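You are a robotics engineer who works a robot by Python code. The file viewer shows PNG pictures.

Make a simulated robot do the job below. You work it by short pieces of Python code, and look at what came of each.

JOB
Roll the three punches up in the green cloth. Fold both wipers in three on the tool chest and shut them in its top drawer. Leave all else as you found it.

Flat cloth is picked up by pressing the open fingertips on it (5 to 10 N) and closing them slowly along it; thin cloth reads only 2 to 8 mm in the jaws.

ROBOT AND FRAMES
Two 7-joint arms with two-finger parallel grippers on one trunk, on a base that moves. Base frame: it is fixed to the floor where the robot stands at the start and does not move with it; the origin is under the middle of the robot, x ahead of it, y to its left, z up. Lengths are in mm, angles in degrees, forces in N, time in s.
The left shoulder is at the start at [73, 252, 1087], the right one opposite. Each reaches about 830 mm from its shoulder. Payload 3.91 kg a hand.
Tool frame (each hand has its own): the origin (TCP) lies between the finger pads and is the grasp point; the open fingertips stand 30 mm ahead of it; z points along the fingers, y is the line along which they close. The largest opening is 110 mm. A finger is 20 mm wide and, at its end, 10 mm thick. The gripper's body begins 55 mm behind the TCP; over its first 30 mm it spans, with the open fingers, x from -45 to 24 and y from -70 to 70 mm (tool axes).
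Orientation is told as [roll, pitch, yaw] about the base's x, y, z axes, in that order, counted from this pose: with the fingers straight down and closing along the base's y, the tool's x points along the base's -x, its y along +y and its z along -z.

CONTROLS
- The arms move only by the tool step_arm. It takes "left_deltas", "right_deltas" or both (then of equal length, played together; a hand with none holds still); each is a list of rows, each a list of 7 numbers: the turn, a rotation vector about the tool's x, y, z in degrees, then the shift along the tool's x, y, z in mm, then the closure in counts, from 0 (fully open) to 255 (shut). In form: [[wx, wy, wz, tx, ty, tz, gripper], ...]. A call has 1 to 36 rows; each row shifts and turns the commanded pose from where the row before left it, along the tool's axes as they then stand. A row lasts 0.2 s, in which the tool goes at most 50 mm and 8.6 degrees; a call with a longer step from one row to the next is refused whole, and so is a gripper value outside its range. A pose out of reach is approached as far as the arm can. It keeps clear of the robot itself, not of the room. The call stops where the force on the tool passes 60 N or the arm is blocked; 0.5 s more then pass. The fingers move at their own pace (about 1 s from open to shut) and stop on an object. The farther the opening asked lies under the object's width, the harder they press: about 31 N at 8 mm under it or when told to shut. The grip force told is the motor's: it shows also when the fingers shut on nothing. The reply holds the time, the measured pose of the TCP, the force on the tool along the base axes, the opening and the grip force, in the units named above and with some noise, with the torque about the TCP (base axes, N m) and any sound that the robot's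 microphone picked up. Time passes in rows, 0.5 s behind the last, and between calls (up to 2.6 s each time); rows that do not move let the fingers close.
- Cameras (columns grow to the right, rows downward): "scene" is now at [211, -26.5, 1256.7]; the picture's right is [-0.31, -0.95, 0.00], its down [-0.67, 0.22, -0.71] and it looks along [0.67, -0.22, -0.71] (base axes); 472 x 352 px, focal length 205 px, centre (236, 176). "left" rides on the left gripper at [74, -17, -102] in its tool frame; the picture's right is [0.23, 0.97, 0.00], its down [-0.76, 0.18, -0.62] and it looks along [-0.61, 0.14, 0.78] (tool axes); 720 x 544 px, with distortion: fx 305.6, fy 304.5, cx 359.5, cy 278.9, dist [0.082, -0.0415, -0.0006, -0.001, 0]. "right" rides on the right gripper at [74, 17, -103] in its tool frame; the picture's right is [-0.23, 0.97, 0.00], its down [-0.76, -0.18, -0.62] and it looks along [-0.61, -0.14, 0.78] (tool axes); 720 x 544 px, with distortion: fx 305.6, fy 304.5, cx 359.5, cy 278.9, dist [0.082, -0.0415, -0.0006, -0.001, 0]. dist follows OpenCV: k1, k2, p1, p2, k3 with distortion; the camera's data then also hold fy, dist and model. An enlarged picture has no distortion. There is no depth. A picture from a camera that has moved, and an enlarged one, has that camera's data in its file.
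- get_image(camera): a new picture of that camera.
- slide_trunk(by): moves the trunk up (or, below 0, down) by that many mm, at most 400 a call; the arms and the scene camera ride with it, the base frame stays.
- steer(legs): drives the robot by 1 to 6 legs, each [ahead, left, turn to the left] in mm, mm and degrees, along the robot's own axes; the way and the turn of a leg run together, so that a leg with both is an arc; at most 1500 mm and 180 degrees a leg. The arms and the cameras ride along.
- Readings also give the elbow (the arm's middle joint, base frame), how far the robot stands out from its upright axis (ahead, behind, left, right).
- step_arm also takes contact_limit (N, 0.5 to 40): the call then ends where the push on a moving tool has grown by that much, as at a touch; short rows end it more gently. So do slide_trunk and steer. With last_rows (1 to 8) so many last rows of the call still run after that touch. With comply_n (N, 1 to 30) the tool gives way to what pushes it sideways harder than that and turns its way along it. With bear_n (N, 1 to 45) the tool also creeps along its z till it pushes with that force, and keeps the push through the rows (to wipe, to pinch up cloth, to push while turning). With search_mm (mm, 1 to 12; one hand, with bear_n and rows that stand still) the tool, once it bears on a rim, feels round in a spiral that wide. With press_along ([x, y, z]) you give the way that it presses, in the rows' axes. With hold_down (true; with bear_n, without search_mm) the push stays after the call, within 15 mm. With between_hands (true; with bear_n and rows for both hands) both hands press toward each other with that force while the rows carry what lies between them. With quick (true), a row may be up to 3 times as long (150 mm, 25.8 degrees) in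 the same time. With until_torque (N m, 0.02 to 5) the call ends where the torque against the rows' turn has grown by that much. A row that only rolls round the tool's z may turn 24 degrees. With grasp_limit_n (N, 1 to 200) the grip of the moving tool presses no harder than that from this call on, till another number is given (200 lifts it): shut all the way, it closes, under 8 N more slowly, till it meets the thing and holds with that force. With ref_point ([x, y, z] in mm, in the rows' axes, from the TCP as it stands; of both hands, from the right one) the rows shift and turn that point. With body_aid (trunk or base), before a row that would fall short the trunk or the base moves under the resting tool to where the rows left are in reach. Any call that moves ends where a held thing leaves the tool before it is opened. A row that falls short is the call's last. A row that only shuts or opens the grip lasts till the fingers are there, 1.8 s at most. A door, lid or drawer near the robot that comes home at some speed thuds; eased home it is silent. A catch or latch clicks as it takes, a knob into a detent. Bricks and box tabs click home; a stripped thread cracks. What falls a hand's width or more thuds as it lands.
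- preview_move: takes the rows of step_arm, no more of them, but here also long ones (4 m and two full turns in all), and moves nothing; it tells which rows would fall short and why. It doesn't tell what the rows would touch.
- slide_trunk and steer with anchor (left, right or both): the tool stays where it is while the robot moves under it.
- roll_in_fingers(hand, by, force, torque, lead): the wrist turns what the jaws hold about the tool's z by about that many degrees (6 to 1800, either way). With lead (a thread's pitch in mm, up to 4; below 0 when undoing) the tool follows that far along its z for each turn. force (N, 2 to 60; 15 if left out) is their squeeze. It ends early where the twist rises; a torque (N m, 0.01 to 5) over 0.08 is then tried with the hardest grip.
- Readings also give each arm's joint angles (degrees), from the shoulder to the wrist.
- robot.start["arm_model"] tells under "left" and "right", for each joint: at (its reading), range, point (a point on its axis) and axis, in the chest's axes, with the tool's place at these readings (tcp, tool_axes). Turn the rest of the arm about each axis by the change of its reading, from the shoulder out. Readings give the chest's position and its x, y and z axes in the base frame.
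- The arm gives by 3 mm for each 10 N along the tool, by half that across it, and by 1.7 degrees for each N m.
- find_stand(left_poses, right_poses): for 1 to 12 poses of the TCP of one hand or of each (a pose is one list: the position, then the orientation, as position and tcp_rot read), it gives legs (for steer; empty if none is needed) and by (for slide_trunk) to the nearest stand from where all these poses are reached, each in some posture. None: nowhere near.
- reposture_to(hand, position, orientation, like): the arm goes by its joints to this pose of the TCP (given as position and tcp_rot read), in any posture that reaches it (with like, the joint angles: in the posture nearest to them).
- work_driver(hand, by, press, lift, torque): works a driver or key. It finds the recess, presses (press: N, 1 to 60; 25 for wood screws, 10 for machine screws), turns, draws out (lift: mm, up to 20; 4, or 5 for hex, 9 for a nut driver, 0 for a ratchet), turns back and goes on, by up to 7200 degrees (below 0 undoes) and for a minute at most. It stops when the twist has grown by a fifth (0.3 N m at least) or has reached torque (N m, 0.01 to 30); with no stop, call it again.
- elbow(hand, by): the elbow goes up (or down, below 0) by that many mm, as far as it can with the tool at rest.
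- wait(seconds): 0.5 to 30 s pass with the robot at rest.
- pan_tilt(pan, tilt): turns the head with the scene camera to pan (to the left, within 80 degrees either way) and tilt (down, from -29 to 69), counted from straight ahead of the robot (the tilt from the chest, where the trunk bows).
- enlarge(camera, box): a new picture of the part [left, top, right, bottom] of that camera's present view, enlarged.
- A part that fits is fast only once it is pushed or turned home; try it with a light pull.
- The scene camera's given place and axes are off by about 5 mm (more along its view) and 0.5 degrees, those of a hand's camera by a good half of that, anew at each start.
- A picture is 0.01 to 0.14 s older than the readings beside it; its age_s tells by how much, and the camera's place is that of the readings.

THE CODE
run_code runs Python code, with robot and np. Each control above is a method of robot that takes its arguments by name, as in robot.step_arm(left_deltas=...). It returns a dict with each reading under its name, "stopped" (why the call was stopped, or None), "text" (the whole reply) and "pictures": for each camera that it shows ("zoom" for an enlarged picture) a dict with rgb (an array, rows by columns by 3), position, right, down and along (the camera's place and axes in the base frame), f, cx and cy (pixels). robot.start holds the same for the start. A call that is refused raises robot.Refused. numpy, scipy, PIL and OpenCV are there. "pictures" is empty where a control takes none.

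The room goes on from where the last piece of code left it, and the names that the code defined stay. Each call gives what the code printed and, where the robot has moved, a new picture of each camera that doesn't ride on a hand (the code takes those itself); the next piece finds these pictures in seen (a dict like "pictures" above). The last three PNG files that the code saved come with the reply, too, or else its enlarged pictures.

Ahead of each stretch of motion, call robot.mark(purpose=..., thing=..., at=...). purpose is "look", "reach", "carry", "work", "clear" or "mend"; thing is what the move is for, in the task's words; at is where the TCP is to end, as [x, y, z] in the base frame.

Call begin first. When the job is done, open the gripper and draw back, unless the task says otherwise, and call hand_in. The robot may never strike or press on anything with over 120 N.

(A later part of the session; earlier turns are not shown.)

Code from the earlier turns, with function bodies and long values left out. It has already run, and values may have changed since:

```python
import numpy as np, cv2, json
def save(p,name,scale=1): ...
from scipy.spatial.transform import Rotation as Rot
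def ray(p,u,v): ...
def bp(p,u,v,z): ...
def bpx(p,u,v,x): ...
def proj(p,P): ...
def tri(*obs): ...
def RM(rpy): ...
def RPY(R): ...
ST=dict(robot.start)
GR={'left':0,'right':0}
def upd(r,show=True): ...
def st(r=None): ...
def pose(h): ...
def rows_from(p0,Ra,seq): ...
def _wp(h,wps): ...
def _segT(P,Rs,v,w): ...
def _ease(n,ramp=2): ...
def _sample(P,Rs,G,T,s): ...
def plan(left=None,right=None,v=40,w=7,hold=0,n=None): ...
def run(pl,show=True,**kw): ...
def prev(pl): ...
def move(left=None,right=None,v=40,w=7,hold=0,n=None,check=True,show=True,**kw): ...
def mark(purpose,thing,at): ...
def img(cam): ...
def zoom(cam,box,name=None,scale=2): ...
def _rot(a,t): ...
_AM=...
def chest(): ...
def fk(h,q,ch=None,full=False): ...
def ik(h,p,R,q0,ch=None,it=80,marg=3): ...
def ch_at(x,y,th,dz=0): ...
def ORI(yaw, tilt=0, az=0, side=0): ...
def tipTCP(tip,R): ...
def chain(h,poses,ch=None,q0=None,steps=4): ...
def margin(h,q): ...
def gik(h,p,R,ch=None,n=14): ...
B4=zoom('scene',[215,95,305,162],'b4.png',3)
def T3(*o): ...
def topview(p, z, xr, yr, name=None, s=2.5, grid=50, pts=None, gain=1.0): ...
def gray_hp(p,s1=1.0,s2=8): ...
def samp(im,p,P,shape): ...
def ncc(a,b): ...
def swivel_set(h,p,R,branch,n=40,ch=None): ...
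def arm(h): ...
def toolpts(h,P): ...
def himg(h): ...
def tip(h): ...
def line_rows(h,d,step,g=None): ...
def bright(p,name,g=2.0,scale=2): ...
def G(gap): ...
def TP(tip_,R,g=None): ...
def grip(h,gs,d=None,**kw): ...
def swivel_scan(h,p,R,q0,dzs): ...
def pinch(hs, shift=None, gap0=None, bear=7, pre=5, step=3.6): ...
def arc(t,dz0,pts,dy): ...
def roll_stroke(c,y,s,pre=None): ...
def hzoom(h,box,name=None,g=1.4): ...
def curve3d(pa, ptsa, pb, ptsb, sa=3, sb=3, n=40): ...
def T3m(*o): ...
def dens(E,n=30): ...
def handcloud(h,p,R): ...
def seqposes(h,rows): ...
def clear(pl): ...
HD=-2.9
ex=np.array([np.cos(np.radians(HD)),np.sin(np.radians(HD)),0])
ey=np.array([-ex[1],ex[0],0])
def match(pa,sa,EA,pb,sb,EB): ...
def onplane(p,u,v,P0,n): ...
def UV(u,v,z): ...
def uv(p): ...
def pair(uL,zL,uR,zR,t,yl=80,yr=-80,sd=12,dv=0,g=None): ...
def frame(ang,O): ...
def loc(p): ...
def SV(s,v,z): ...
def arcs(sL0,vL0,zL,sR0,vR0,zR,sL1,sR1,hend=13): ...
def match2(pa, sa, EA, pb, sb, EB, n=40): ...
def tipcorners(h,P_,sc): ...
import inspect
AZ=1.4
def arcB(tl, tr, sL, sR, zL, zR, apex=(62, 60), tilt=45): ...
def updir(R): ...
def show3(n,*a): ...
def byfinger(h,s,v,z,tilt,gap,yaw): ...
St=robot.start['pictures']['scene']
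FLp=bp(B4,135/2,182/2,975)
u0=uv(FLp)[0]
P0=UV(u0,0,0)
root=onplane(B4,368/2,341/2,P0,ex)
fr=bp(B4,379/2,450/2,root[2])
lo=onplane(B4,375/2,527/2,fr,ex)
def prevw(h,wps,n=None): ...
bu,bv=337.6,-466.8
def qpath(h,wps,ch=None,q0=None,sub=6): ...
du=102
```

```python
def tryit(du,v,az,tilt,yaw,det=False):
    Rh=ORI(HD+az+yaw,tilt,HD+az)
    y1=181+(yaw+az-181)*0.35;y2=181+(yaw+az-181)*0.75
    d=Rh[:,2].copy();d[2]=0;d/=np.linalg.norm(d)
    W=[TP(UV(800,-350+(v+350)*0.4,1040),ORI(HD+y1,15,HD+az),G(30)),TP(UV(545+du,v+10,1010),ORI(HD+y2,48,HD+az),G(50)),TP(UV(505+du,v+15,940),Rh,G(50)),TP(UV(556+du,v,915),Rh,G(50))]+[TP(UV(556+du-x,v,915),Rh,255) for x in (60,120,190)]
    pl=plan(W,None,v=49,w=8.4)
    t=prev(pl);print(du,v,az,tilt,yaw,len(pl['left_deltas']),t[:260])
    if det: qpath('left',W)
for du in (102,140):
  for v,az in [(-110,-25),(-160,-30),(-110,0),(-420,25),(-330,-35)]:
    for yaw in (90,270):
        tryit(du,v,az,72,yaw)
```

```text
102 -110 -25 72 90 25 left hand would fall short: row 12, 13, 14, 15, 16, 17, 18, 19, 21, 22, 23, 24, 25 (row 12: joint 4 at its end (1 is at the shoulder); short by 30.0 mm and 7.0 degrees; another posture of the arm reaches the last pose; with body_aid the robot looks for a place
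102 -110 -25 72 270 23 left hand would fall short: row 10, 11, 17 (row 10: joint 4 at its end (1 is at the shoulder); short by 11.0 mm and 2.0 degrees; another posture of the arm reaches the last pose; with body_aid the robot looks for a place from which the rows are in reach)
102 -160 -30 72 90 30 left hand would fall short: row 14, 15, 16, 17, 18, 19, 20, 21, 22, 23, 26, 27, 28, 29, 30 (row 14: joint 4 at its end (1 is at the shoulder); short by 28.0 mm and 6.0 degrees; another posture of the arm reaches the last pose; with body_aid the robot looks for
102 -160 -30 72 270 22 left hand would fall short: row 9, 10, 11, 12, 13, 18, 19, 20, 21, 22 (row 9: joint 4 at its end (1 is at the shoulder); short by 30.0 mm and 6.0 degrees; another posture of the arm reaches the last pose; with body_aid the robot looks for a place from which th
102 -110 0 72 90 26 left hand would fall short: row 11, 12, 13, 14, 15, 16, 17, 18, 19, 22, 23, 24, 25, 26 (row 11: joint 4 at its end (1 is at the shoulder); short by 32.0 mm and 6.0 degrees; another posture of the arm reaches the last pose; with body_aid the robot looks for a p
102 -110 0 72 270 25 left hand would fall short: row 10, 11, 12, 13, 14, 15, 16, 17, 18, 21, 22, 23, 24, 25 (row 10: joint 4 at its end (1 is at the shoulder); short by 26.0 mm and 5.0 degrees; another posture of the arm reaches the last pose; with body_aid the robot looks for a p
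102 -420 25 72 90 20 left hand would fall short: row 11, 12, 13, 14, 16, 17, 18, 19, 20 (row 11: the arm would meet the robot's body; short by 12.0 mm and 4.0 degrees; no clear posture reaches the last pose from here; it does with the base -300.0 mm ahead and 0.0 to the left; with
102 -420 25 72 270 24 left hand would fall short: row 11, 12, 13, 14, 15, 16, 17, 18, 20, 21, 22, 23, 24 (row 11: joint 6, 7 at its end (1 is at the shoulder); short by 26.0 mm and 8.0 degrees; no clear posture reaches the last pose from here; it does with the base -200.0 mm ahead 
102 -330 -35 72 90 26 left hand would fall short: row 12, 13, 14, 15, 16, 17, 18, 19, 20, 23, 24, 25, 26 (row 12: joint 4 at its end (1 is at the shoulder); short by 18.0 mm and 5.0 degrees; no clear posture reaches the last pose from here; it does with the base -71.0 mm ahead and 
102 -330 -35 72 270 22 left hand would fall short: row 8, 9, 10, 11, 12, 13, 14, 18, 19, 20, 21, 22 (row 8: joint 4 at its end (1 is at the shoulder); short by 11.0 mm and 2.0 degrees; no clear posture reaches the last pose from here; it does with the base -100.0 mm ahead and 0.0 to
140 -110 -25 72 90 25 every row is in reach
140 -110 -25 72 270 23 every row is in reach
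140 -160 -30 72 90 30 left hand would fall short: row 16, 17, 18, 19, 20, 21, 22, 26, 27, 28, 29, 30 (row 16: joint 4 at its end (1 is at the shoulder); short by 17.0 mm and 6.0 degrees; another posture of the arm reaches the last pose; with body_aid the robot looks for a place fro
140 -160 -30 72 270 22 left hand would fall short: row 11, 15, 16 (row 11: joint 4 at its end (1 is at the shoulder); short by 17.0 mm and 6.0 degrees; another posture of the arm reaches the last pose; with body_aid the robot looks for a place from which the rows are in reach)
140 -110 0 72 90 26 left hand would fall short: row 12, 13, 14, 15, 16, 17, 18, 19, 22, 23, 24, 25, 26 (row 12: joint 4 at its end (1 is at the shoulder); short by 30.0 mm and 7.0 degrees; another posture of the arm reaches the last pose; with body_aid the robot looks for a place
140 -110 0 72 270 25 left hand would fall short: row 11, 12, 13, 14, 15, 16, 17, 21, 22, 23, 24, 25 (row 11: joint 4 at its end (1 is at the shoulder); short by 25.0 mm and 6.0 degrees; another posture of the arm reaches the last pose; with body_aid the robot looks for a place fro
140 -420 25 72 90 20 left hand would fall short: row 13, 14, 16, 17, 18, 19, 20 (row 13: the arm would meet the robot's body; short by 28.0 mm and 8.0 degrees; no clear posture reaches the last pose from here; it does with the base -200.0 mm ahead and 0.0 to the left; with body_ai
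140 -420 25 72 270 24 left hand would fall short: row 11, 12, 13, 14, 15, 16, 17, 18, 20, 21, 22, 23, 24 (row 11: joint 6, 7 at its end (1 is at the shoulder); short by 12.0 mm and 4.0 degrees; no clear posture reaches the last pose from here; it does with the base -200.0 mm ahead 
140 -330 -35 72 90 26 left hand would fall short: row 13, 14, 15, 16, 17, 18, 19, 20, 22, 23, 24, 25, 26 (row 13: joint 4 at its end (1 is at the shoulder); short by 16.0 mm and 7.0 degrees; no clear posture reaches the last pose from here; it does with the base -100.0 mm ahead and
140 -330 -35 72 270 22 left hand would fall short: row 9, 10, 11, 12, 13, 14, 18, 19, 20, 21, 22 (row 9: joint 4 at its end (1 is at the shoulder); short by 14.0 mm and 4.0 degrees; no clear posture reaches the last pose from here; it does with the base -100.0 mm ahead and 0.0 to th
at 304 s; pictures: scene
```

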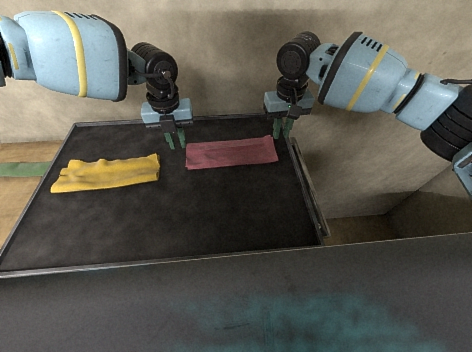

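```python
def seqL(du,v,az,tilt,yaw=90,d=180):
    Rh=ORI(HD+az+yaw,tilt,HD+az);f=Rh[:,2].copy();f[2]=0;f/=np.linalg.norm(f)
    g=UV(555+du,v,921)
    A=[TP(UV(800,-250,1050),ORI(HD+140,18,HD-40),G(30)),TP(UV(560+du,v+20,1050),ORI(HD+95,50,HD-45),G(44)),TP(UV(500+du,v+35,985),ORI(HD+az+yaw+3,tilt-8,HD+az-8),G(50)),TP(g-50*f+[0,0,6],Rh,G(50)),TP(g,Rh,G(50))]
    B=[TP(g-ex*x,Rh,255) for x in (d/2,d)]
    C=[TP(g-ex*d-45*f,Rh,G(50)),TP(g-ex*d-35*f+[0,0,85]+10*ey,ORI(HD+az+yaw-12,tilt-8,HD+az-12),G(50)),TP(UV(500+du,v+20,1050),ORI(HD+35,52,HD-45),G(44)),TP(UV(700+du,-260,1050),ORI(HD+10,20,HD-30),G(40)),TP(UV(850+du,-400,1000),ORI(AZ,8,HD),G(36))]
    return A,B,C
for du,v,az,tilt in [(120,-130,-28,82),(120,-110,-28,82),(120,-110,-35,85),(120,-160,-30,85)]:
    A,B,C=seqL(du,v,az,tilt)
    pl=plan(A+B+C,None,v=49,w=8.4)
    print(du,v,az,tilt,len(pl['left_deltas']),prev(pl)[:330])
A,B,C=seqL(120,-110,-28,82);qpath('left',A+B+C)
```

```text
120 -130 -28 82 52 left hand would fall short: row 12, 13, 14, 15, 16, 17, 18 (row 12: joint 2, 3, 7 at its end (1 is at the shoulder); short by 10.0 mm and 2.0 degrees; another posture of the arm reaches the last pose; with body_aid the robot looks for a place from which the rows are in reach)
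120 -110 -28 82 54 left hand would fall short: row 13, 14, 15, 16, 17, 18, 19 (row 13: joint 2, 3, 7 at its end (1 is at the shoulder); short by 36.0 mm and 7.0 degrees; another posture of the arm reaches the last pose; with body_aid the robot looks for a place from which the rows are in reach)
120 -110 -35 85 55 left hand would fall short: row 13, 14, 15, 16, 17, 18, 19 (row 13: joint 2, 7 at its end (1 is at the shoulder); short by 27.0 mm and 6.0 degrees; another posture of the arm reaches the last pose; with body_aid the robot looks for a place from which the rows are in reach)
120 -160 -30 85 53 left hand would fall short: row 13, 14, 15, 16, 17, 18, 19, 20, 21, 22 (row 13: joint 2, 3 at its end (1 is at the shoulder); short by 55.0 mm and 12.0 degrees; another posture of the arm reaches the last pose; with body_aid the robot looks for a place from which the rows are in reach)
   [112, 55, -99, 116, -92, 70, 21] 0.0 elb [ 566.   43. 1273.] wr [ 748. -206. 1259.]
   [94, 110, -94, 131, -63, 37, -83] 0.0 elb [ 268.  106. 1251.] wr [ 561.   29. 1191.]
   [131, 141, -137, 127, -50, 39, -162] 0.1 elb [ 149.    7. 1104.] wr [ 449.   49. 1046.]
   [134, 144, -144, 125, -57, 34, -169] 44.8 elb [ 149.   -7. 1083.] wr [ 447.   33. 1014.]
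   [139, 144, -144, 124, -59, 37, -169] 69.7 elb [ 164.   -7. 1066.] wr [ 466.   38. 1018.]
   [124, 144, -144, 132, -58, 28, -169] 57.7 elb [ 125.   -7. 1121.] wr [ 417.    6. 1022.]
   [108, 144, -144, 139, -61, 20, -169] 90.5 elb [ 101.   -7. 1189.] wr [ 368.  -22. 1035.]
   [102, 144, -144, 139, -63, 16, -169] 112.8 elb [  97.   -7. 1216.] wr [ 347.  -24. 1036.]
   [106, 144, -120, 133, -44, 54, -169] 80.9 elb [ 103.   -0. 1210.] wr [ 387.   64. 1107.]
   [111, 125, -107, 137, -65, 45, -148] 0.0 elb [ 192.   73. 1208.] wr [ 497.   32. 1185.]
   [102, 53, -87, 114, -100, 76, -108] 0.0 elb [ 581.   32. 1241.] wr [ 755. -222. 1257.]
   [102, 4, -95, 47, -92, 80, -133] 0.0 elb [ 691. -218. 1236.] wr [ 939. -400. 1218.]
at 304 s; pictures: scene
```

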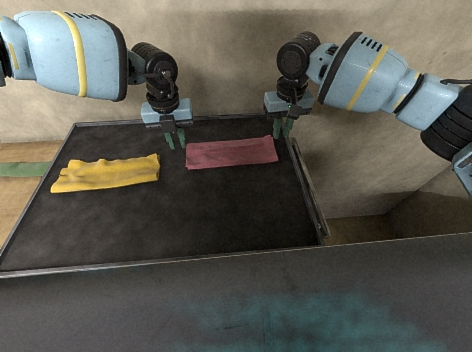

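```python
cp,cR=chest()
def CH(du,dv=0,dz=0): return (cp-du*ex+dv*ey+[0,0,dz],cR)
ch=CH(120)
for v,az,tilt in [(-200,-10,85),(-160,-20,85),(-250,-25,88)]:
  for yaw in (90,270):
    Rh=ORI(HD+az+yaw,tilt,HD+az);w=TP(UV(555,v,921),Rh)
    seen_=[]
    for q0 in ([0,30,-20,110,0,-20,0],[0,30,-20,110,-90,-30,0],[0,30,-20,110,90,30,0],[0,30,-20,110,-90,-30,150],[0,30,-20,110,-90,-30,-150],[0,30,-20,110,90,30,150],[0,30,-20,110,90,30,-150]):
        q,e=ik('left',w[0],Rh,q0,ch)
        if e<1 and not any(np.abs(q-s).max()<25 for s in seen_):
            seen_.append(q);print(v,az,yaw,np.round(q).astype(int).tolist(),uv(fk('left',q,ch,True)[2][3]).round())
```

```text
-200 -10 90 [-32, 17, 2, 131, 52, -1, 52] [  38. -120.  990.]
-200 -10 90 [-32, 17, 2, 131, -130, 1, -127] [  38. -120.  990.]
-200 -10 90 [-29, 39, -12, 131, 96, 23, 16] [  83.  -12. 1025.]
-200 -10 90 [-32, 19, 1, 131, -55, -1, 159] [  40. -109.  993.]
-200 -10 90 [-27, 47, -18, 131, -82, -32, -162] [ 111.   20. 1041.]
-200 -10 90 [-31, 13, 4, 131, 81, -5, 20] [  35. -141.  986.]
-200 -10 90 [-32, 18, 1, 131, 152, 1, -48] [  39. -113.  992.]
-200 -10 270 [-32, 19, 1, 131, -51, -1, -25] [  40. -110.  993.]
-200 -10 270 [-29, 39, -12, 131, -84, -23, 16] [  83.  -12. 1025.]
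-200 -10 270 [-32, 17, 2, 131, 48, -1, -125] [  38. -120.  991.]
-200 -10 270 [-31, 12, 4, 131, -98, 6, 19] [  34. -145.  985.]
-200 -10 270 [-32, 18, 1, 131, -22, -1, -54] [  39. -113.  992.]
-200 -10 270 [-32, 19, 1, 131, 123, 1, 161] [  40. -109.  993.]
-200 -10 270 [-27, 47, -18, 131, 98, 31, -162] [ 110.   20. 1040.]
-160 -20 90 [-35, 50, -2, 126, 63, 18, 61] [  98.   37. 1072.]
-160 -20 90 [-35, 42, 3, 126, -141, -11, -98] [  76.    7. 1051.]
-160 -20 90 [-33, 28, 10, 126, -47, 13, 162] [  50.  -58. 1013.]
-160 -20 90 [-33, 61, -10, 126, -103, -29, -129] [ 138.   72. 1102.]
-160 -20 90 [-34, 33, 8, 126, 158, -10, -41] [  57.  -34. 1026.]
-160 -20 270 [-33, 29, 9, 126, -39, 11, -25] [  53.  -49. 1018.]
-160 -20 270 [-34, 58, -8, 126, -105, -26, 53] [ 126.   63. 1094.]
-160 -20 270 [-35, 41, 3, 126, 34, 11, -94] [  74.    3. 1048.]
-160 -20 270 [-34, 36, 6, 126, 6, 9, -67] [  64.  -17. 1036.]
-160 -20 270 [-33, 27, 11, 125, 131, -13, 165] [  50.  -62. 1011.]
-160 -20 270 [-33, 60, -9, 125, 77, 28, -128] [ 134.   69. 1099.]
-250 -25 90 [-25, 40, -14, 127, 60, 12, 52] [ 101.   -7. 1018.]
-250 -25 90 [-27, 34, -9, 127, -149, -8, -101] [  84.  -33. 1007.]
-250 -25 90 [-28, 22, -1, 127, -58, 12, 163] [ 59. -93. 986.]
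-250 -25 90 [-20, 50, -23, 127, -102, -23, -141] [ 139.   32. 1040.]
-250 -25 90 [-28, 29, -5, 127, 160, -7, -52] [ 71. -59. 997.]
-250 -25 270 [-28, 25, -3, 127, -44, 9, -30] [ 65. -76. 991.]
-250 -25 270 [-21, 49, -22, 127, -103, -22, 39] [ 134.   28. 1037.]
-250 -25 270 [-27, 34, -9, 127, 25, 7, -96] [  82.  -36. 1005.]
-250 -25 270 [-26, 37, -11, 127, -134, -9, 64] [  91.  -22. 1011.]
-250 -25 270 [-28, 21, -1, 127, 120, -12, 164] [ 59. -96. 985.]
-250 -25 270 [-21, 49, -22, 127, 77, 22, -141] [ 135.   29. 1038.]
at 304 s; pictures: none, as the robot has not moved
```

```python
from scipy.optimize import minimize
def boxd(P,lo,hi):
    d=np.maximum(np.array(lo)-P,P-np.array(hi));return np.linalg.norm(np.maximum(d,0),axis=1)+np.minimum(d.max(1),0)
def toUV(P): return np.c_[P@ex,P@ey,P[:,2]]
def obst(P,dopen=0):
    Q=toUV(P)
    return np.minimum.reduce([boxd(Q,[569,-673,0],[1100,6,975]),boxd(Q,[535-dopen,-655,840 if dopen else 0],[600,-14,936]),boxd(Q,[535,-655,0],[600,-14,845]),boxd(Q,[560,15,860],[1100,450,935]),1031-Q[:,0]])
def hpts(h,gap=50):
    cy=-17 if h=='left' else 17
    A=[[x,y,z] for x in(-10,10) for y in(-gap/2-14,gap/2+14) for z in(30,0,-30)]+[[x,y,z] for x in(-45,24) for y in(-70,0,70) for z in(-55,-100)]+[[x,cy+y,z] for x in(55,100) for y in(-22,22) for z in(-90,-135)]+[[48*np.cos(a),48*np.sin(a),z] for a in np.arange(6)*np.pi/3 for z in(-140,-190)]
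    return np.array(A,float)
def armclear(h,q,ch,dopen=0):
    p,R,pts,_=fk(h,q,ch,True)
    fa=np.array([pts[3]+(pts[5]-pts[3])*f for f in(0,.33,.66,1)])
    return min(obst(hpts(h)@R.T+p,dopen).min(),obst(fa,dopen).min()-65)
def bez(Q,t):
    Q=[np.array(q,float) for q in Q]
    while len(Q)>1: Q=[a*(1-t)+b*t for a,b in zip(Q[:-1],Q[1:])]
    return Q[0]
def jpath(h,qa,qb,ch,dopen=0,want=35,N=24):
    qa=np.array(qa,float);qb=np.array(qb,float);r=_AM[h]['rng']
    ts=np.linspace(0,1,N+1);ca=armclear(h,qa,ch,dopen);cb=armclear(h,qb,ch,dopen)
    need=np.minimum(want,np.minimum(ca+ts*200,cb+(1-ts)*200))
    def ctrl(x): return [qa,qa+(qb-qa)/3+x[:7],qa+(qb-qa)*2/3+x[7:],qb]
    def cost(x):
        C=ctrl(x);qs=[bez(C,t) for t in ts];c=0
        P=np.array([fk(h,q,ch)[0] for q in qs])
        for q,nd in zip(qs,need):
            c+=max(0,nd-armclear(h,q,ch,dopen))**2*2+(np.maximum(0,r[:,0]+10-q)**2+np.maximum(0,q-r[:,1]+9)**2).sum()*5
        return c+0.03*(x**2).sum()+0.06*(np.diff(P,axis=0)**2).sum()
    o=minimize(cost,np.zeros(14),method='L-BFGS-B',options=dict(maxiter=40,eps=0.05))
    return [bez(ctrl(o.x),t) for t in ts]
v,az,tilt=-190,-12,86
Rh=ORI(HD+az+270,tilt,HD+az);fh=Rh[:,2]
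gH=UV(556,v,921)
qb,e=ik('left',tipTCP(gH-55*fh,Rh),Rh,[-29,42,-12,131,-84,-23,16],ch);print(qb.round(),e)
qs=jpath('left',ST['left_joint angles'],qb,ch)
for q in qs[::2]:
    p,R,pts,_=fk('left',q,ch,True);print(np.round(q).astype(int).tolist(),uv(p+30*R[:,2]).round(),'elb',uv(pts[3]).round(),round(armclear('left',q,ch)))
```

```text
[ -42.   48.   -9.  132. -104.  -32.   39.] 0.026394486668094116
[120, 15, -127, 77, -64, 65, 54] [ 756. -349.  990.] elb [ 553. -149. 1327.] 15
[117, 30, -113, 95, -70, 57, 48] [ 710. -382. 1018.] elb [ 531.  -72. 1308.] 30
[109, 40, -102, 109, -77, 49, 43] [ 665. -412. 1040.] elb [ 507.  -21. 1270.] 43
[98, 47, -93, 120, -83, 39, 38] [ 620. -436. 1051.] elb [ 482.   10. 1221.] 48
[83, 51, -85, 127, -88, 30, 34] [ 577. -456. 1052.] elb [ 455.   26. 1169.] 45
[67, 53, -78, 132, -93, 20, 31] [ 540. -470. 1050.] elb [ 422.   33. 1117.] 42
[49, 53, -71, 135, -97, 10, 29] [ 512. -475. 1044.] elb [ 376.   33. 1068.] 33
[30, 52, -64, 136, -100, 1, 27] [ 497. -468. 1033.] elb [ 319.   29. 1029.] 40
[12, 50, -56, 136, -103, -8, 27] [ 492. -446. 1010.] elb [ 251.   22. 1007.] 41
[-5, 48, -47, 135, -104, -16, 28] [ 490. -406.  976.] elb [ 183.   16. 1007.] 36
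[-21, 47, -37, 134, -105, -23, 30] [ 486. -346.  939.] elb [ 125.   14. 1025.] 45
[-33, 47, -24, 132, -105, -28, 34] [ 486. -267.  915.] elb [  86.   17. 1055.] 44
[-42, 48, -9, 132, -104, -32, 39] [ 502. -179.  925.] elb [  69.   29. 1087.] 33
at 304 s; pictures: none, as the robot has not moved
```

```python
def emu(W,du,dv=0): return [(w[0]+du*ex-dv*ey,w[1],w[2]) for w in W]
def q2w(h,qs,ch,g): return [(*fk(h,q,ch),g) for q in qs]
res={}
for v,az,tilt in [(-190,-12,86),(-250,-22,87),(-290,-30,88)]:
    Rh=ORI(HD+az+270,tilt,HD+az);fh=Rh[:,2];gH=UV(556,v,921)
    qb,e=ik('left',tipTCP(gH-50*fh,Rh),Rh,[-29,42,-22,131,-94,-23,26],ch)
    qs=jpath('left',ST['left_joint angles'],qb,ch)
    W=q2w('left',qs[2::2],ch,G(50))+[TP(gH,Rh,G(50)),TP(gH-90*ex,Rh,255),TP(gH-180*ex,Rh,255)]
    res[v]=(qs,W)
    pl=plan(emu(W,120),None,v=49,w=8.4)
    print(v,qb.round(),len(pl['left_deltas']),min(armclear('left',q,ch) for q in qs[3:]).round(),prev(pl)[:400])
```

```text
-190 [-40.  53. -13. 132. -99. -36.  36.] 36 28.0 every row is in reach
-250 [ -32.   54.  -21.  131. -105.  -31.   39.] 35 23.0 every row is in reach
-290 [ -24.   56.  -28.  129. -110.  -28.   45.] 34 18.0 every row is in reach
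at 304 s; pictures: scene
```

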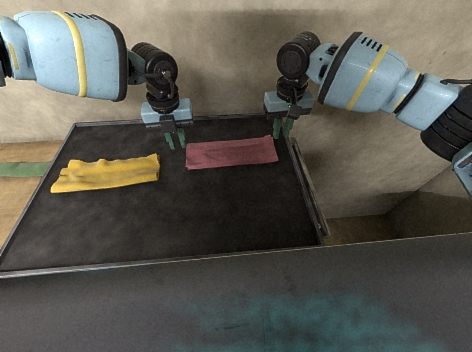

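```python
L=[TP(tip('left')+[-5,0,42],pose('left')[1],G(30))]
Rr=[TP(tip('right')+[-5,8,55],pose('right')[1],G(30))]
mark('clear','pink wiper',L[-1][0])
move(L,Rr,v=25)
mark('reach','top drawer',tipTCP(UV(556,-250,921),ORI(HD-22+270,87,HD-22)))
r=robot.steer(legs=[[-120,0,0]]);upd(r)
print(ST['robot x, y, heading'],uv([*ST['robot x, y, heading'][:2],0]),ST['chest position'],uv(tip('left')),uv(tip('right')));arm('left');arm('right')
S=img('scene');save(S,'S.png',2)
```

```text
t=305.7 stop=None
 L p=[852.8, -393.2, 1061.8] r=[-0.1, -0.2, -178.6] F=[-0.2, 0.1, 0.3] gap=29.6 gf=0.1
 R p=[845.2, -670.6, 1074.6] r=[-0.1, -0.1, 1.6] F=[0.0, -0.1, 0.1] gap=29.4 gf=0.1
t=307.6 stop=None
 L p=[734.5, -388.9, 1061.2] r=[-0.1, -0.3, -178.7] F=[-0.1, 0.4, 0.0] gap=29.6 gf=0.0
 R p=[726.5, -666.2, 1073.8] r=[-0.1, 0.0, 1.5] F=[0.0, -0.5, 0.3] gap=29.4 gf=0.0
[193.8, -479.1, -2.6] [ 217.8 -468.7    0. ] [195.7, -479.2, 1245.4] [ 753.1 -351.2 1031.2] [ 759.3 -628.6 1043.8]
left [124.4, 16.5, -124.7, 78.7, -61.6, 69.1, 54.2] elbow [538.0, -171.9, 1348.9] wrist [ 735.5 -389.2 1251.4] chest [195.7, -479.2, 1245.4]
right [97.4, 27.8, -78.3, 80.4, 84.1, -98.6, 47.5] elbow [503.0, -875.9, 1221.0] wrist [ 726.4 -665.6 1264.3] chest [195.7, -479.2, 1245.4]
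at 308 s; pictures: scene, S.png
```

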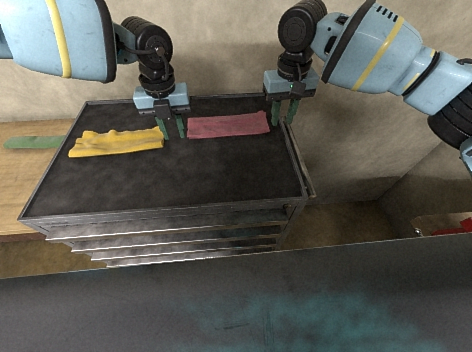

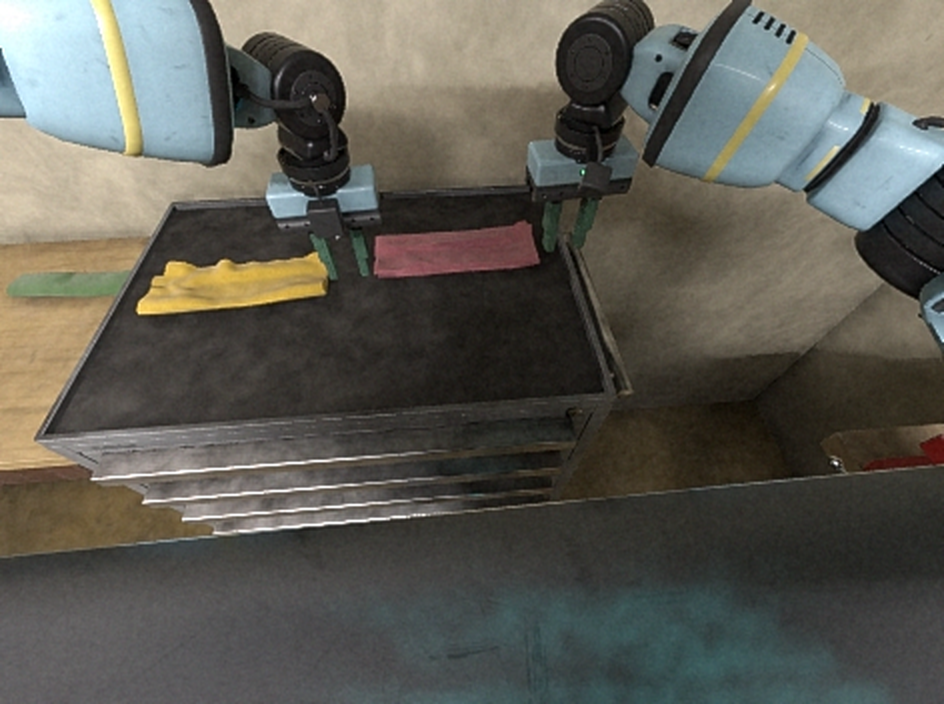

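```python
K=zoom('scene',[262,190,322,235],'K.png',2)
K2=zoom('scene',[30,195,130,270],'K2.png',2)
bright(K,'K.png',1.8);bright(K2,'K2.png',1.5)
for n,P in [('root L',UV(569,-41,932)),('front L',UV(535,-41,932)),('lip L',UV(535,-41,910)),('FL',UV(569,6,975))]: print(n,(proj(K2,P)*2).round())
for n,P in [('root R',UV(569,-626,932)),('front R',UV(535,-626,932)),('lip R',UV(535,-626,910)),('FR',UV(570,-673,975))]: print(n,(proj(K,P)*2).round())
```

```text
root L [214. 280.]
front L [155. 407.]
lip L [218. 436.]
FL [-115.  225.]
root R [383. 268.]
front R [431. 458.]
lip R [403. 513.]
FR [732. 112.]
at 308 s; pictures: K.png, K2.png
```

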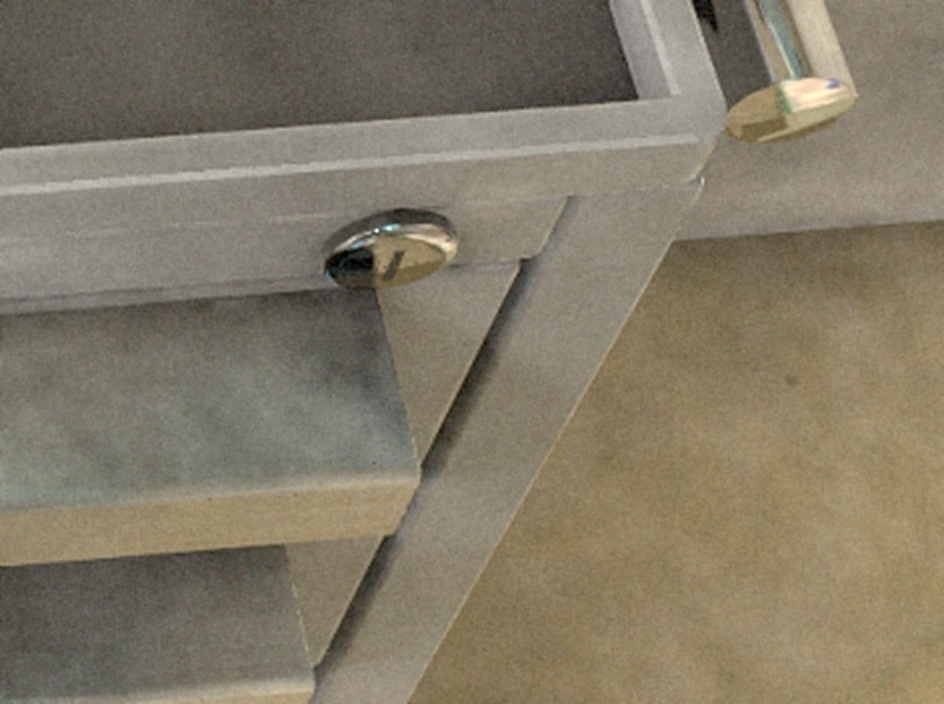

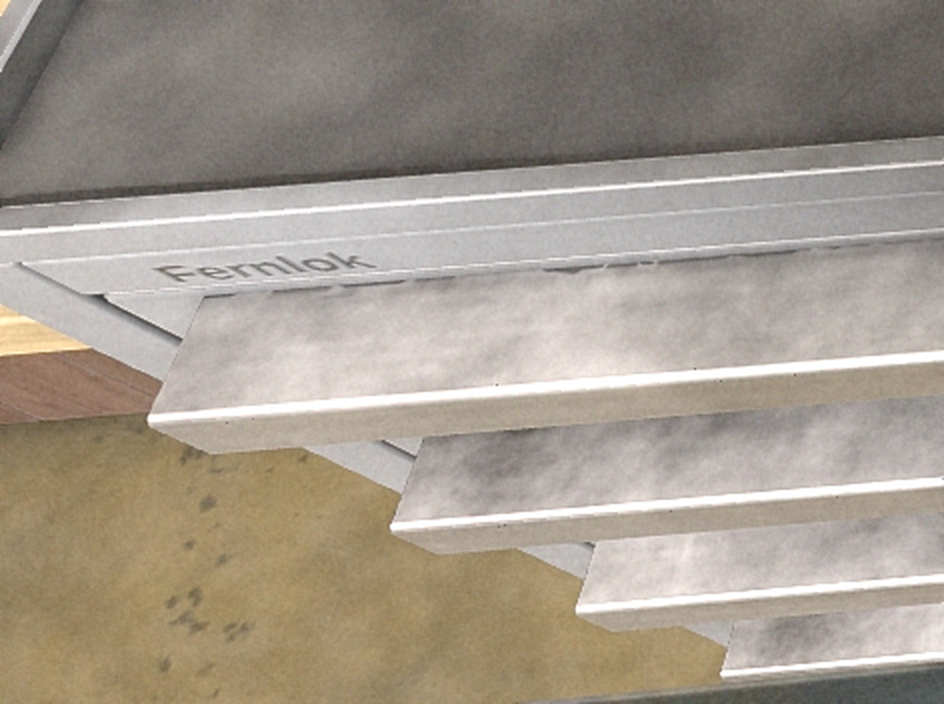

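```python
for n,(a,b),(c_,d_) in [('root',(368,341),(203,297)),('front',(379,450),(150,422)),('lip',(375,527),(210,453))]:
    X=T3m((B4,2,a,b),(K2,2,c_,d_));print(n,uv(X[0]),X[1])
ch=chest()
v,az,tilt=-250,-20,87
Rh=ORI(HD+az+270,tilt,HD+az);fh=Rh[:,2];gH=UV(553,v,921)
pre=gH-52*fh
qb,e=ik('left',tipTCP(pre,Rh),Rh,[-29,42,-22,131,-94,-23,26],ch);print(qb.round(),e)
qs=jpath('left',ST['left_joint angles'],qb,ch,want=40)
for q in qs[::2]:
    p,R,pts,_=fk('left',q,ch,True);print(np.round(q).astype(int).tolist(),uv(p+30*R[:,2]).round(),'elb',uv(pts[3]).round(),round(armclear('left',q,ch)))
W=q2w('left',qs[2::2],ch,G(52));W[-1]=TP(pre,Rh,G(52))
pl=plan(W,None,v=45,w=8.0);print(len(pl['left_deltas']),prev(pl));clear(pl)
print([int(obst(hpts('left')@R.T+p).min()) for p,R in seqposes('left',pl['left_deltas'])])
```

```text
root [564.4 -41.2 934.9] [1.5, 1.5]
front [532.2 -41.2 933.4] [1.7, 1.7]
lip [531.1 -41.5 912.3] [1.5, 1.5]
[ -34.   52.  -20.  132. -105.  -32.   37.] 0.02129385239122208
[124, 16, -125, 79, -62, 69, 54] [ 753. -351. 1031.] elb [ 547. -145. 1349.] 56
[122, 26, -115, 96, -60, 65, 59] [ 664. -397. 1038.] elb [ 536.  -97. 1334.] 53
[114, 33, -106, 109, -58, 60, 62] [ 580. -432. 1040.] elb [ 529.  -60. 1294.] 46
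[102, 38, -98, 120, -58, 53, 65] [ 509. -459. 1042.] elb [ 517.  -33. 1237.] 67
[87, 43, -90, 127, -59, 44, 66] [ 457. -480. 1046.] elb [ 494.  -13. 1173.] 58
[70, 46, -82, 132, -61, 35, 66] [ 428. -496. 1052.] elb [ 455.    1. 1109.] 38
[51, 48, -75, 135, -64, 25, 65] [ 422. -503. 1048.] elb [ 399.   10. 1056.] 40
[33, 49, -67, 136, -68, 15, 62] [ 432. -496. 1030.] elb [ 332.   17. 1021.] 39
[14, 50, -59, 136, -73, 4, 59] [ 448. -472.  993.] elb [ 262.   21. 1008.] 58
[-2, 50, -50, 136, -79, -6, 55] [ 459. -429.  948.] elb [ 198.   25. 1014.] 54
[-17, 51, -41, 134, -87, -16, 50] [ 466. -370.  910.] elb [ 148.   28. 1032.] 44
[-28, 51, -31, 133, -95, -24, 44] [ 478. -300.  898.] elb [ 117.   33. 1055.] 40
[-34, 52, -20, 132, -105, -32, 37] [ 504. -232.  924.] elb [ 104.   39. 1074.] 29
28 every row is in reach
clear [133, 125, 117, 123, 140, 147, 159, 173, 186, 198, 209, 220, 232, 246, 264, 271, 282, 298, 319, 342, 367, 388, 404, 418, 427, 433, 435, 436]
span [271, 259, 251, 253, 266, 284, 304, 322, 338, 349, 357, 360, 360, 357, 353, 351, 352, 358, 369, 385, 405, 423, 441, 457, 469, 479, 484, 486]
[56, 55, 53, 49, 45, 46, 69, 73, 55, 40, 37, 39, 40, 44, 38, 42, 54, 66, 57, 47, 44, 43, 42, 40, 36, 33, 33, 29]
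at 308 s; pictures: scene
```

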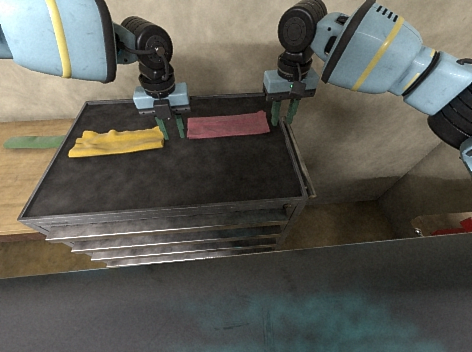

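```python
mark('reach','top drawer',tipTCP(gH,Rh))
r=run(pl)
arm('left');print(uv(tip('left')))
L=himg('left');bright(L,'L.png',1.3)
K2=zoom('scene',[70,190,190,280],'K2.png',2)
```

```text
t=313.7 stop=None
 L p=[462.9, -246.5, 925.1] r=[87.1, 0.2, -112.8] F=[2.5, 2.9, -2.7] gap=49.7 gf=0.0
 R p=[725.6, -666.2, 1074.8] r=[0.0, -0.1, 1.5] F=[-0.1, 0.0, 0.3] gap=29.4 gf=0.1
left [-39.6, 9.3, 7.1, 131.8, -60.6, 20.1, -20.2] elbow [-9.9, -160.2, 1014.8] wrist [ 287.8 -173.   934.8] chest [195.1, -479.3, 1245.0]
[ 503.  -233.   923.6]
at 314 s; pictures: scene, L.png, K2.png
```

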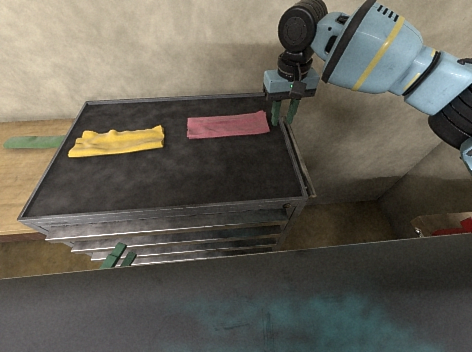

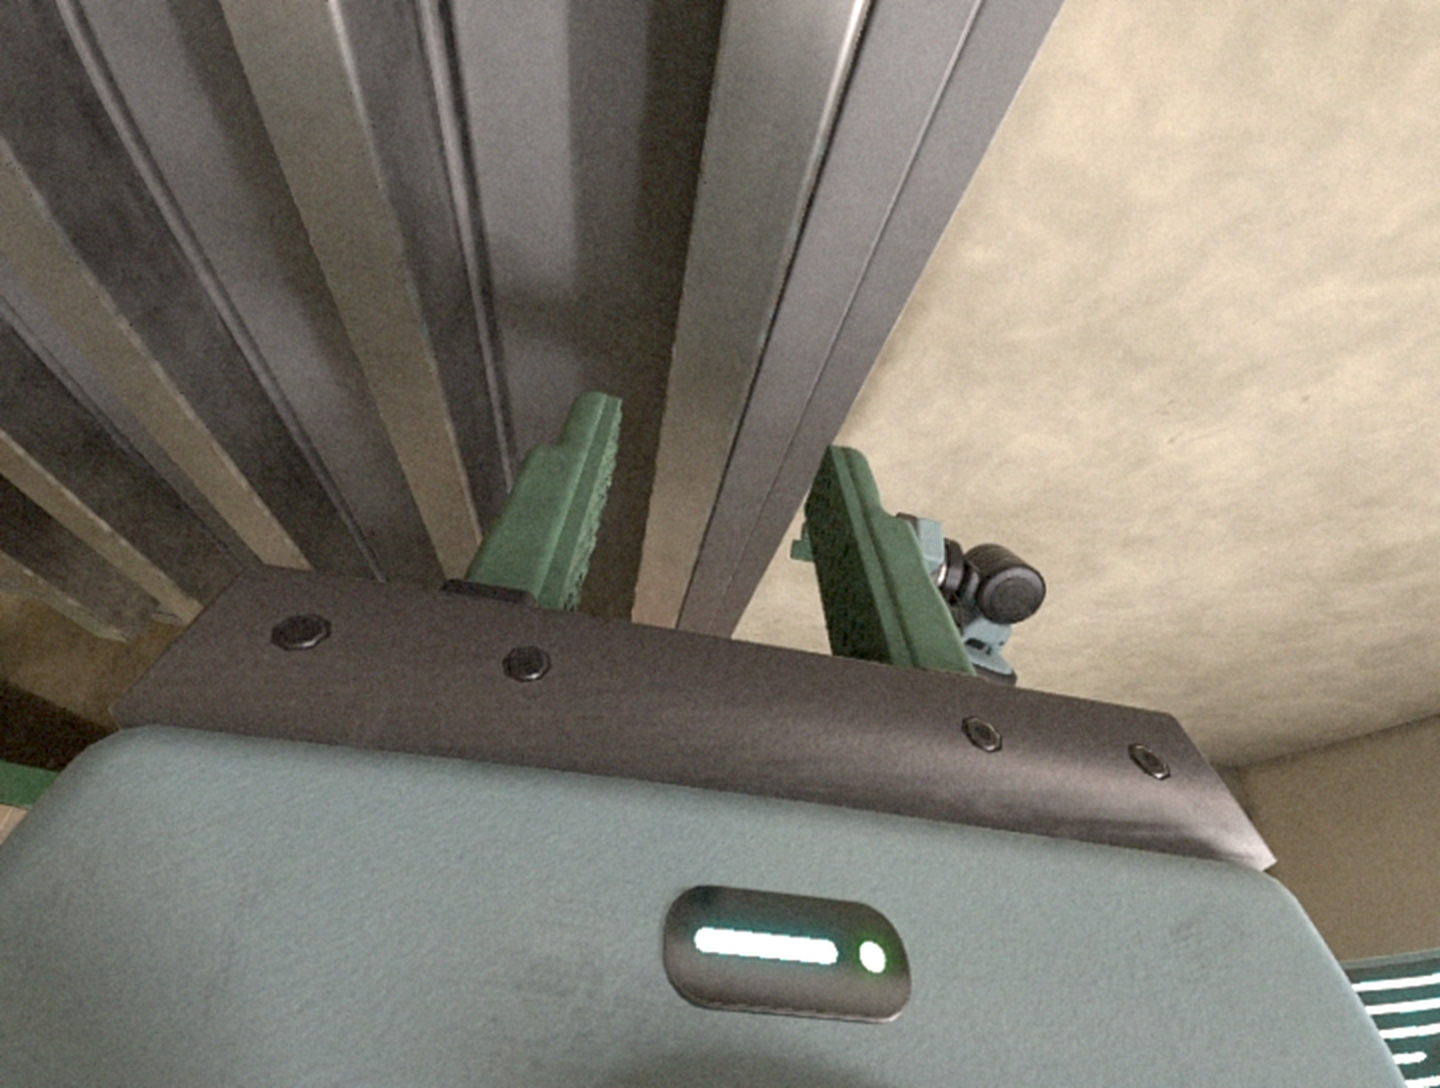

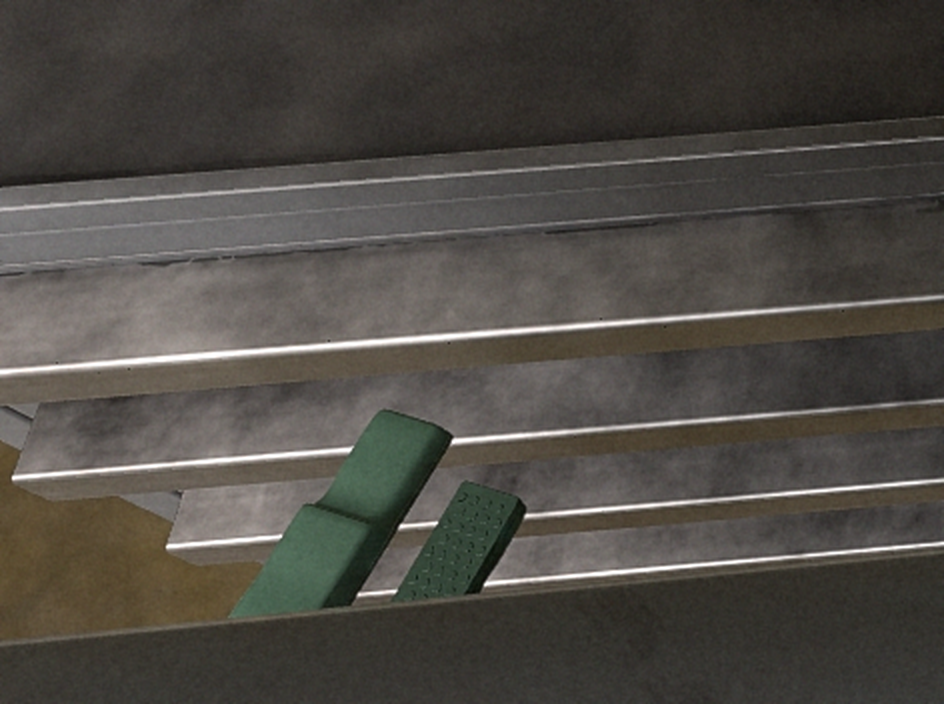

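```python
for uu in (529,533,537):
    print(uu,[uv(onplane(L,a/2,b/2,UV(uu,0,0),ex)).tolist() for a,b in [(725,10),(668,400),(636,610),(868,10),(756,400),(680,620)]])
# distance from the lower handles (pitch 94) 
for uu in (529,533,537):
    print(uu,[uv(onplane(L,a/2,b/2,UV(uu,0,0),ex)).tolist() for a,b in [(228,10),(337,10),(370,400),(440,400)]])
print([uv(bp(K2,a/2,b/2,932)).tolist() for a,b in [(450,338),(450,241)]])
P,R=pose('left')
for s in(-1,1):
  for x in (-10,10): print((proj(K2,P+R@np.array([x,s*24.9,30]))*2).round(),uv(P+R@np.array([x,s*24.9,30])))
```

```text
529 [[529.0, -157.7, 907.0], [529.0, -240.8, 908.3], [529.0, -372.9, 910.2], [529.0, -152.6, 928.5], [529.0, -233.3, 931.4], [529.0, -374.1, 930.9]]
533 [[533.0, -159.0, 906.8], [533.0, -244.7, 908.1], [533.0, -381.0, 910.1], [533.0, -153.7, 929.0], [533.0, -237.0, 932.0], [533.0, -382.3, 931.5]]
537 [[537.0, -160.2, 906.6], [537.0, -248.6, 907.9], [537.0, -389.1, 910.0], [537.0, -154.8, 929.5], [537.0, -240.6, 932.5], [537.0, -390.4, 932.0]]
529 [[529.0, -177.3, 824.4], [529.0, -173.0, 843.8], [529.0, -269.6, 822.8], [529.0, -262.4, 843.8]]
533 [[533.0, -179.2, 821.5], [533.0, -174.7, 841.6], [533.0, -274.4, 819.8], [533.0, -267.0, 841.6]]
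537 [[537.0, -181.1, 818.7], [537.0, -176.5, 839.3], [537.0, -279.3, 816.9], [537.0, -271.6, 839.3]]
[[531.8, -229.3, 932.0], [564.3, -222.1, 932.0]]
[512. 477.] [ 498.4 -241.9  898.7]
[456. 460.] [ 505.2 -223.   898.7]
[449. 418.] [ 500.7 -242.9  948.4]
[388. 400.] [ 507.5 -224.1  948.5]
at 314 s; pictures: none, as the robot has not moved
```

```python
Rh=ORI(HD-20+270,89,HD-20)
gH=UV(556,-250,920)
move([TP(gH-22*Rh[:,2],Rh,G(44)),TP(gH,Rh,G(34))],None,v=18)
r=run({'left_deltas':[[0,0,0,0,0,0.02,255.]]})
print(ST['left_torque'])
mark('work','top drawer',tipTCP(gH-180*ex,Rh))
r=run({'left_deltas':line_rows('left',-20*ex,5)},contact_limit=30)
print(r['text'][:900])
L=himg('left');bright(L,'L.png',1.3)
```

```text
t=315.5 stop=None
 L p=[515.3, -266.0, 921.1] r=[88.9, -0.1, -112.7] F=[2.6, 3.0, -2.6] gap=32.5 gf=0.0
 R p=[725.6, -665.9, 1074.8] r=[-0.1, -0.1, 1.5] F=[0.0, 0.1, 0.4] gap=29.4 gf=0.0
t=316.1 stop=None
 L p=[515.1, -265.5, 918.9] r=[89.1, -0.4, -112.8] F=[0.8, 3.2, -7.6] gap=24.2 gf=31.2
 R p=[725.9, -665.6, 1075.1] r=[-0.1, -0.1, 1.5] F=[0.1, -0.1, 0.1] gap=29.4 gf=0.0
[-0.42, -0.47, -0.57]
t=317.4 stop=None
 L p=[497.9, -264.6, 918.4] r=[89.5, -0.5, -112.8] F=[7.7, 2.6, -12.1] gap=23.9 gf=30.9
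 R p=[726.5, -665.5, 1074.6] r=[-0.1, -0.1, 1.5] F=[0.0, -0.1, 0.2] gap=29.4 gf=0.1
time_s: 317.4
left_position: [497.9, -264.6, 918.4]
left_tcp_rot: [89.5, -0.5, -112.8]
left_ft_force: [7.7, 2.6, -12.1]
left_torque: [-0.57, -0.55, -0.48]
left_finger_gap: 23.9
left_grasp_force: 30.9
left_joint angles: [-32.0, 9.3, 2.9, 127.8, -61.8, 17.7, -20.1]
left_elbow: [21.9, -163.1, 985.0]
right_position: [726.5, -665.5, 1074.6]
right_tcp_rot: [-0.1, -0.1, 1.5]
right_ft_force: [0.0, -0.1, 0.2]
right_torque: [0.02, -0.01, 0.0]
right_finger_gap: 29.4
right_grasp_force: 0.1
right_joint angles: [97.6, 27.9, -78.2, 80.6, 84.1, -98.7, 47.6]
right_elbow: [503.0, -876.0, 1220.9]
left joints allow a turn about the tool's z of: [110.0, -320.0]
trunk travel left (down, up): [-494.0, 21.0]
robot x, y, heading: [193.5, -479.1, -2.6]
stands out: [590.0, 280.0, 370.0, 460.0]
chest position: [196.0, -478.5, 1244.8]
chest axes: [[0.9758, -0.0465, -0.2137], [0.0475, 0.9989, -0.0004], [0.2135, -0.00
at 317 s; pictures: scene, L.png
```

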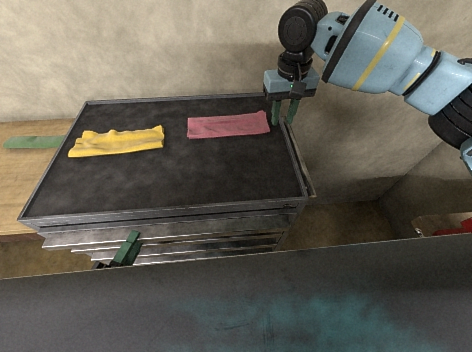

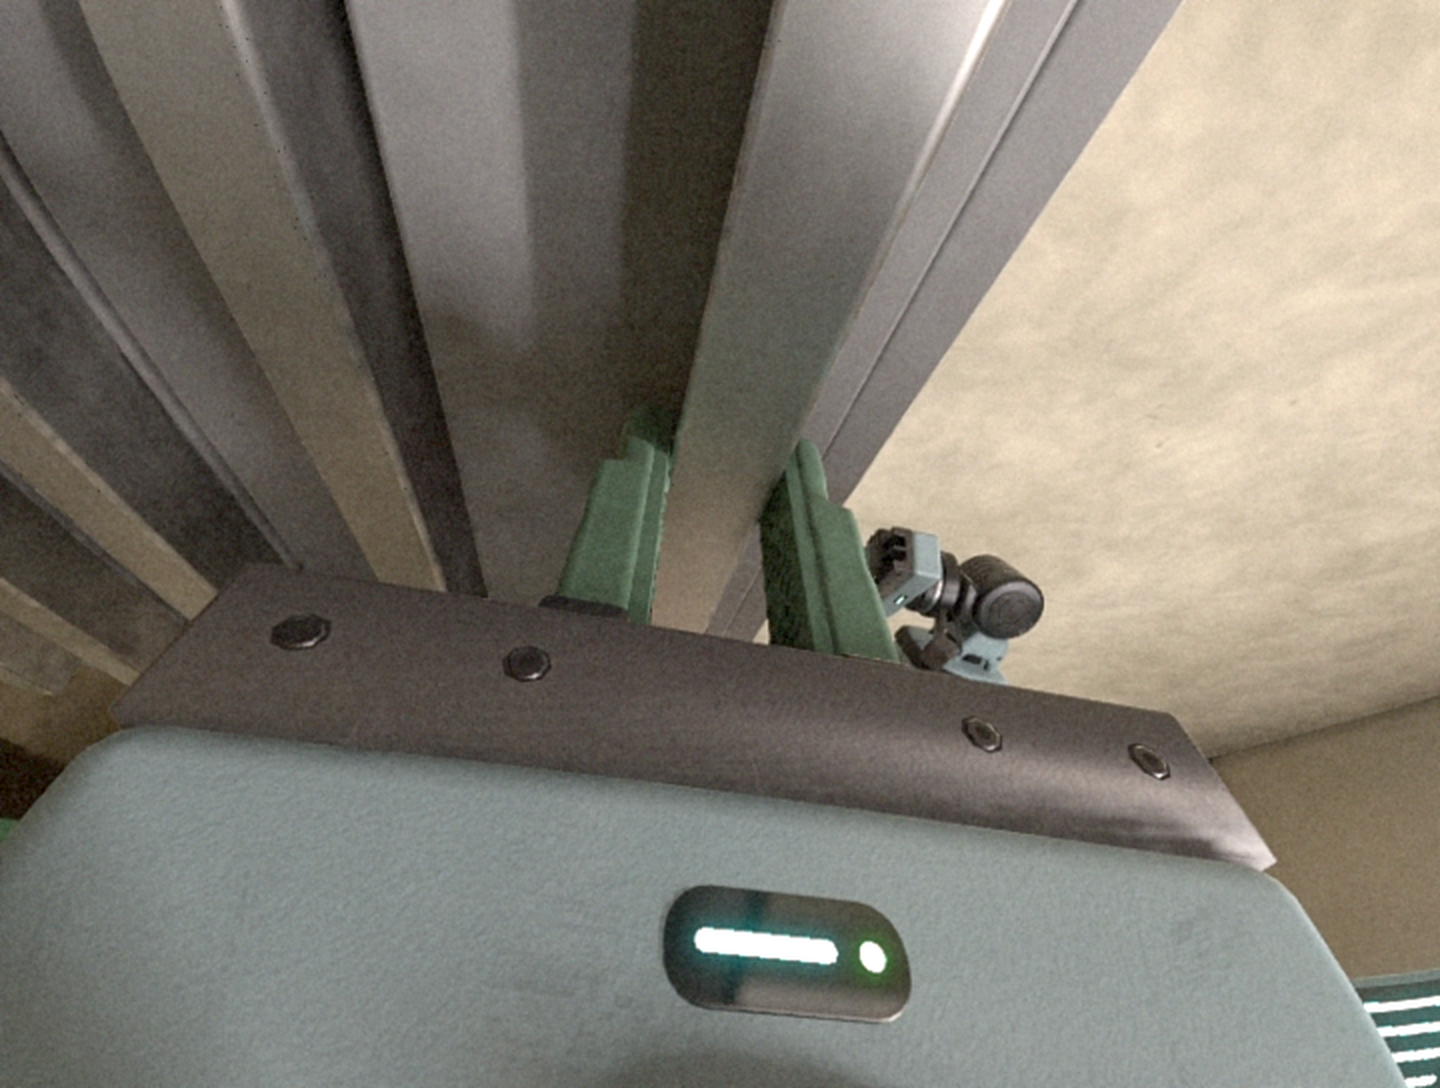

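```python
p,R=pose('left')
pl=plan([(p-163*ex+[0,0,-1.5],R,255)],None,v=18)
t=prev(pl);print(t,len(pl['left_deltas']))
if 'every row' in t:
    r=run(pl,comply_n=8)
    print([l for l in r['text'].split('\n') if 'sound' in l or 'heard' in l or 'stopp' in l])
arm('left');print(uv(tip('left')))
S=img('scene');save(S,'S.png',2)
L=himg('left');bright(L,'L.png',1.3)
D1=zoom('scene',[0,170,330,352-1],'D1.png',2) if False else None
```

```text
every row is in reach 12
t=320.2 stop=None
 L p=[334.0, -255.1, 916.4] r=[90.3, -0.1, -112.9] F=[6.3, 4.5, -10.4] gap=23.9 gf=31.5
 R p=[726.2, -665.5, 1074.3] r=[-0.1, 0.0, 1.5] F=[0.1, -0.2, 0.2] gap=29.4 gf=0.2
[]
left [-57.8, -9.3, 14.1, 128.0, -45.8, 49.4, -43.8] elbow [-75.0, -260.0, 1100.8] wrist [ 159.1 -181.7  915.5] chest [195.6, -478.4, 1244.9]
[ 374.7 -248.1  916.6]
at 320 s; pictures: scene, S.png, L.png
```

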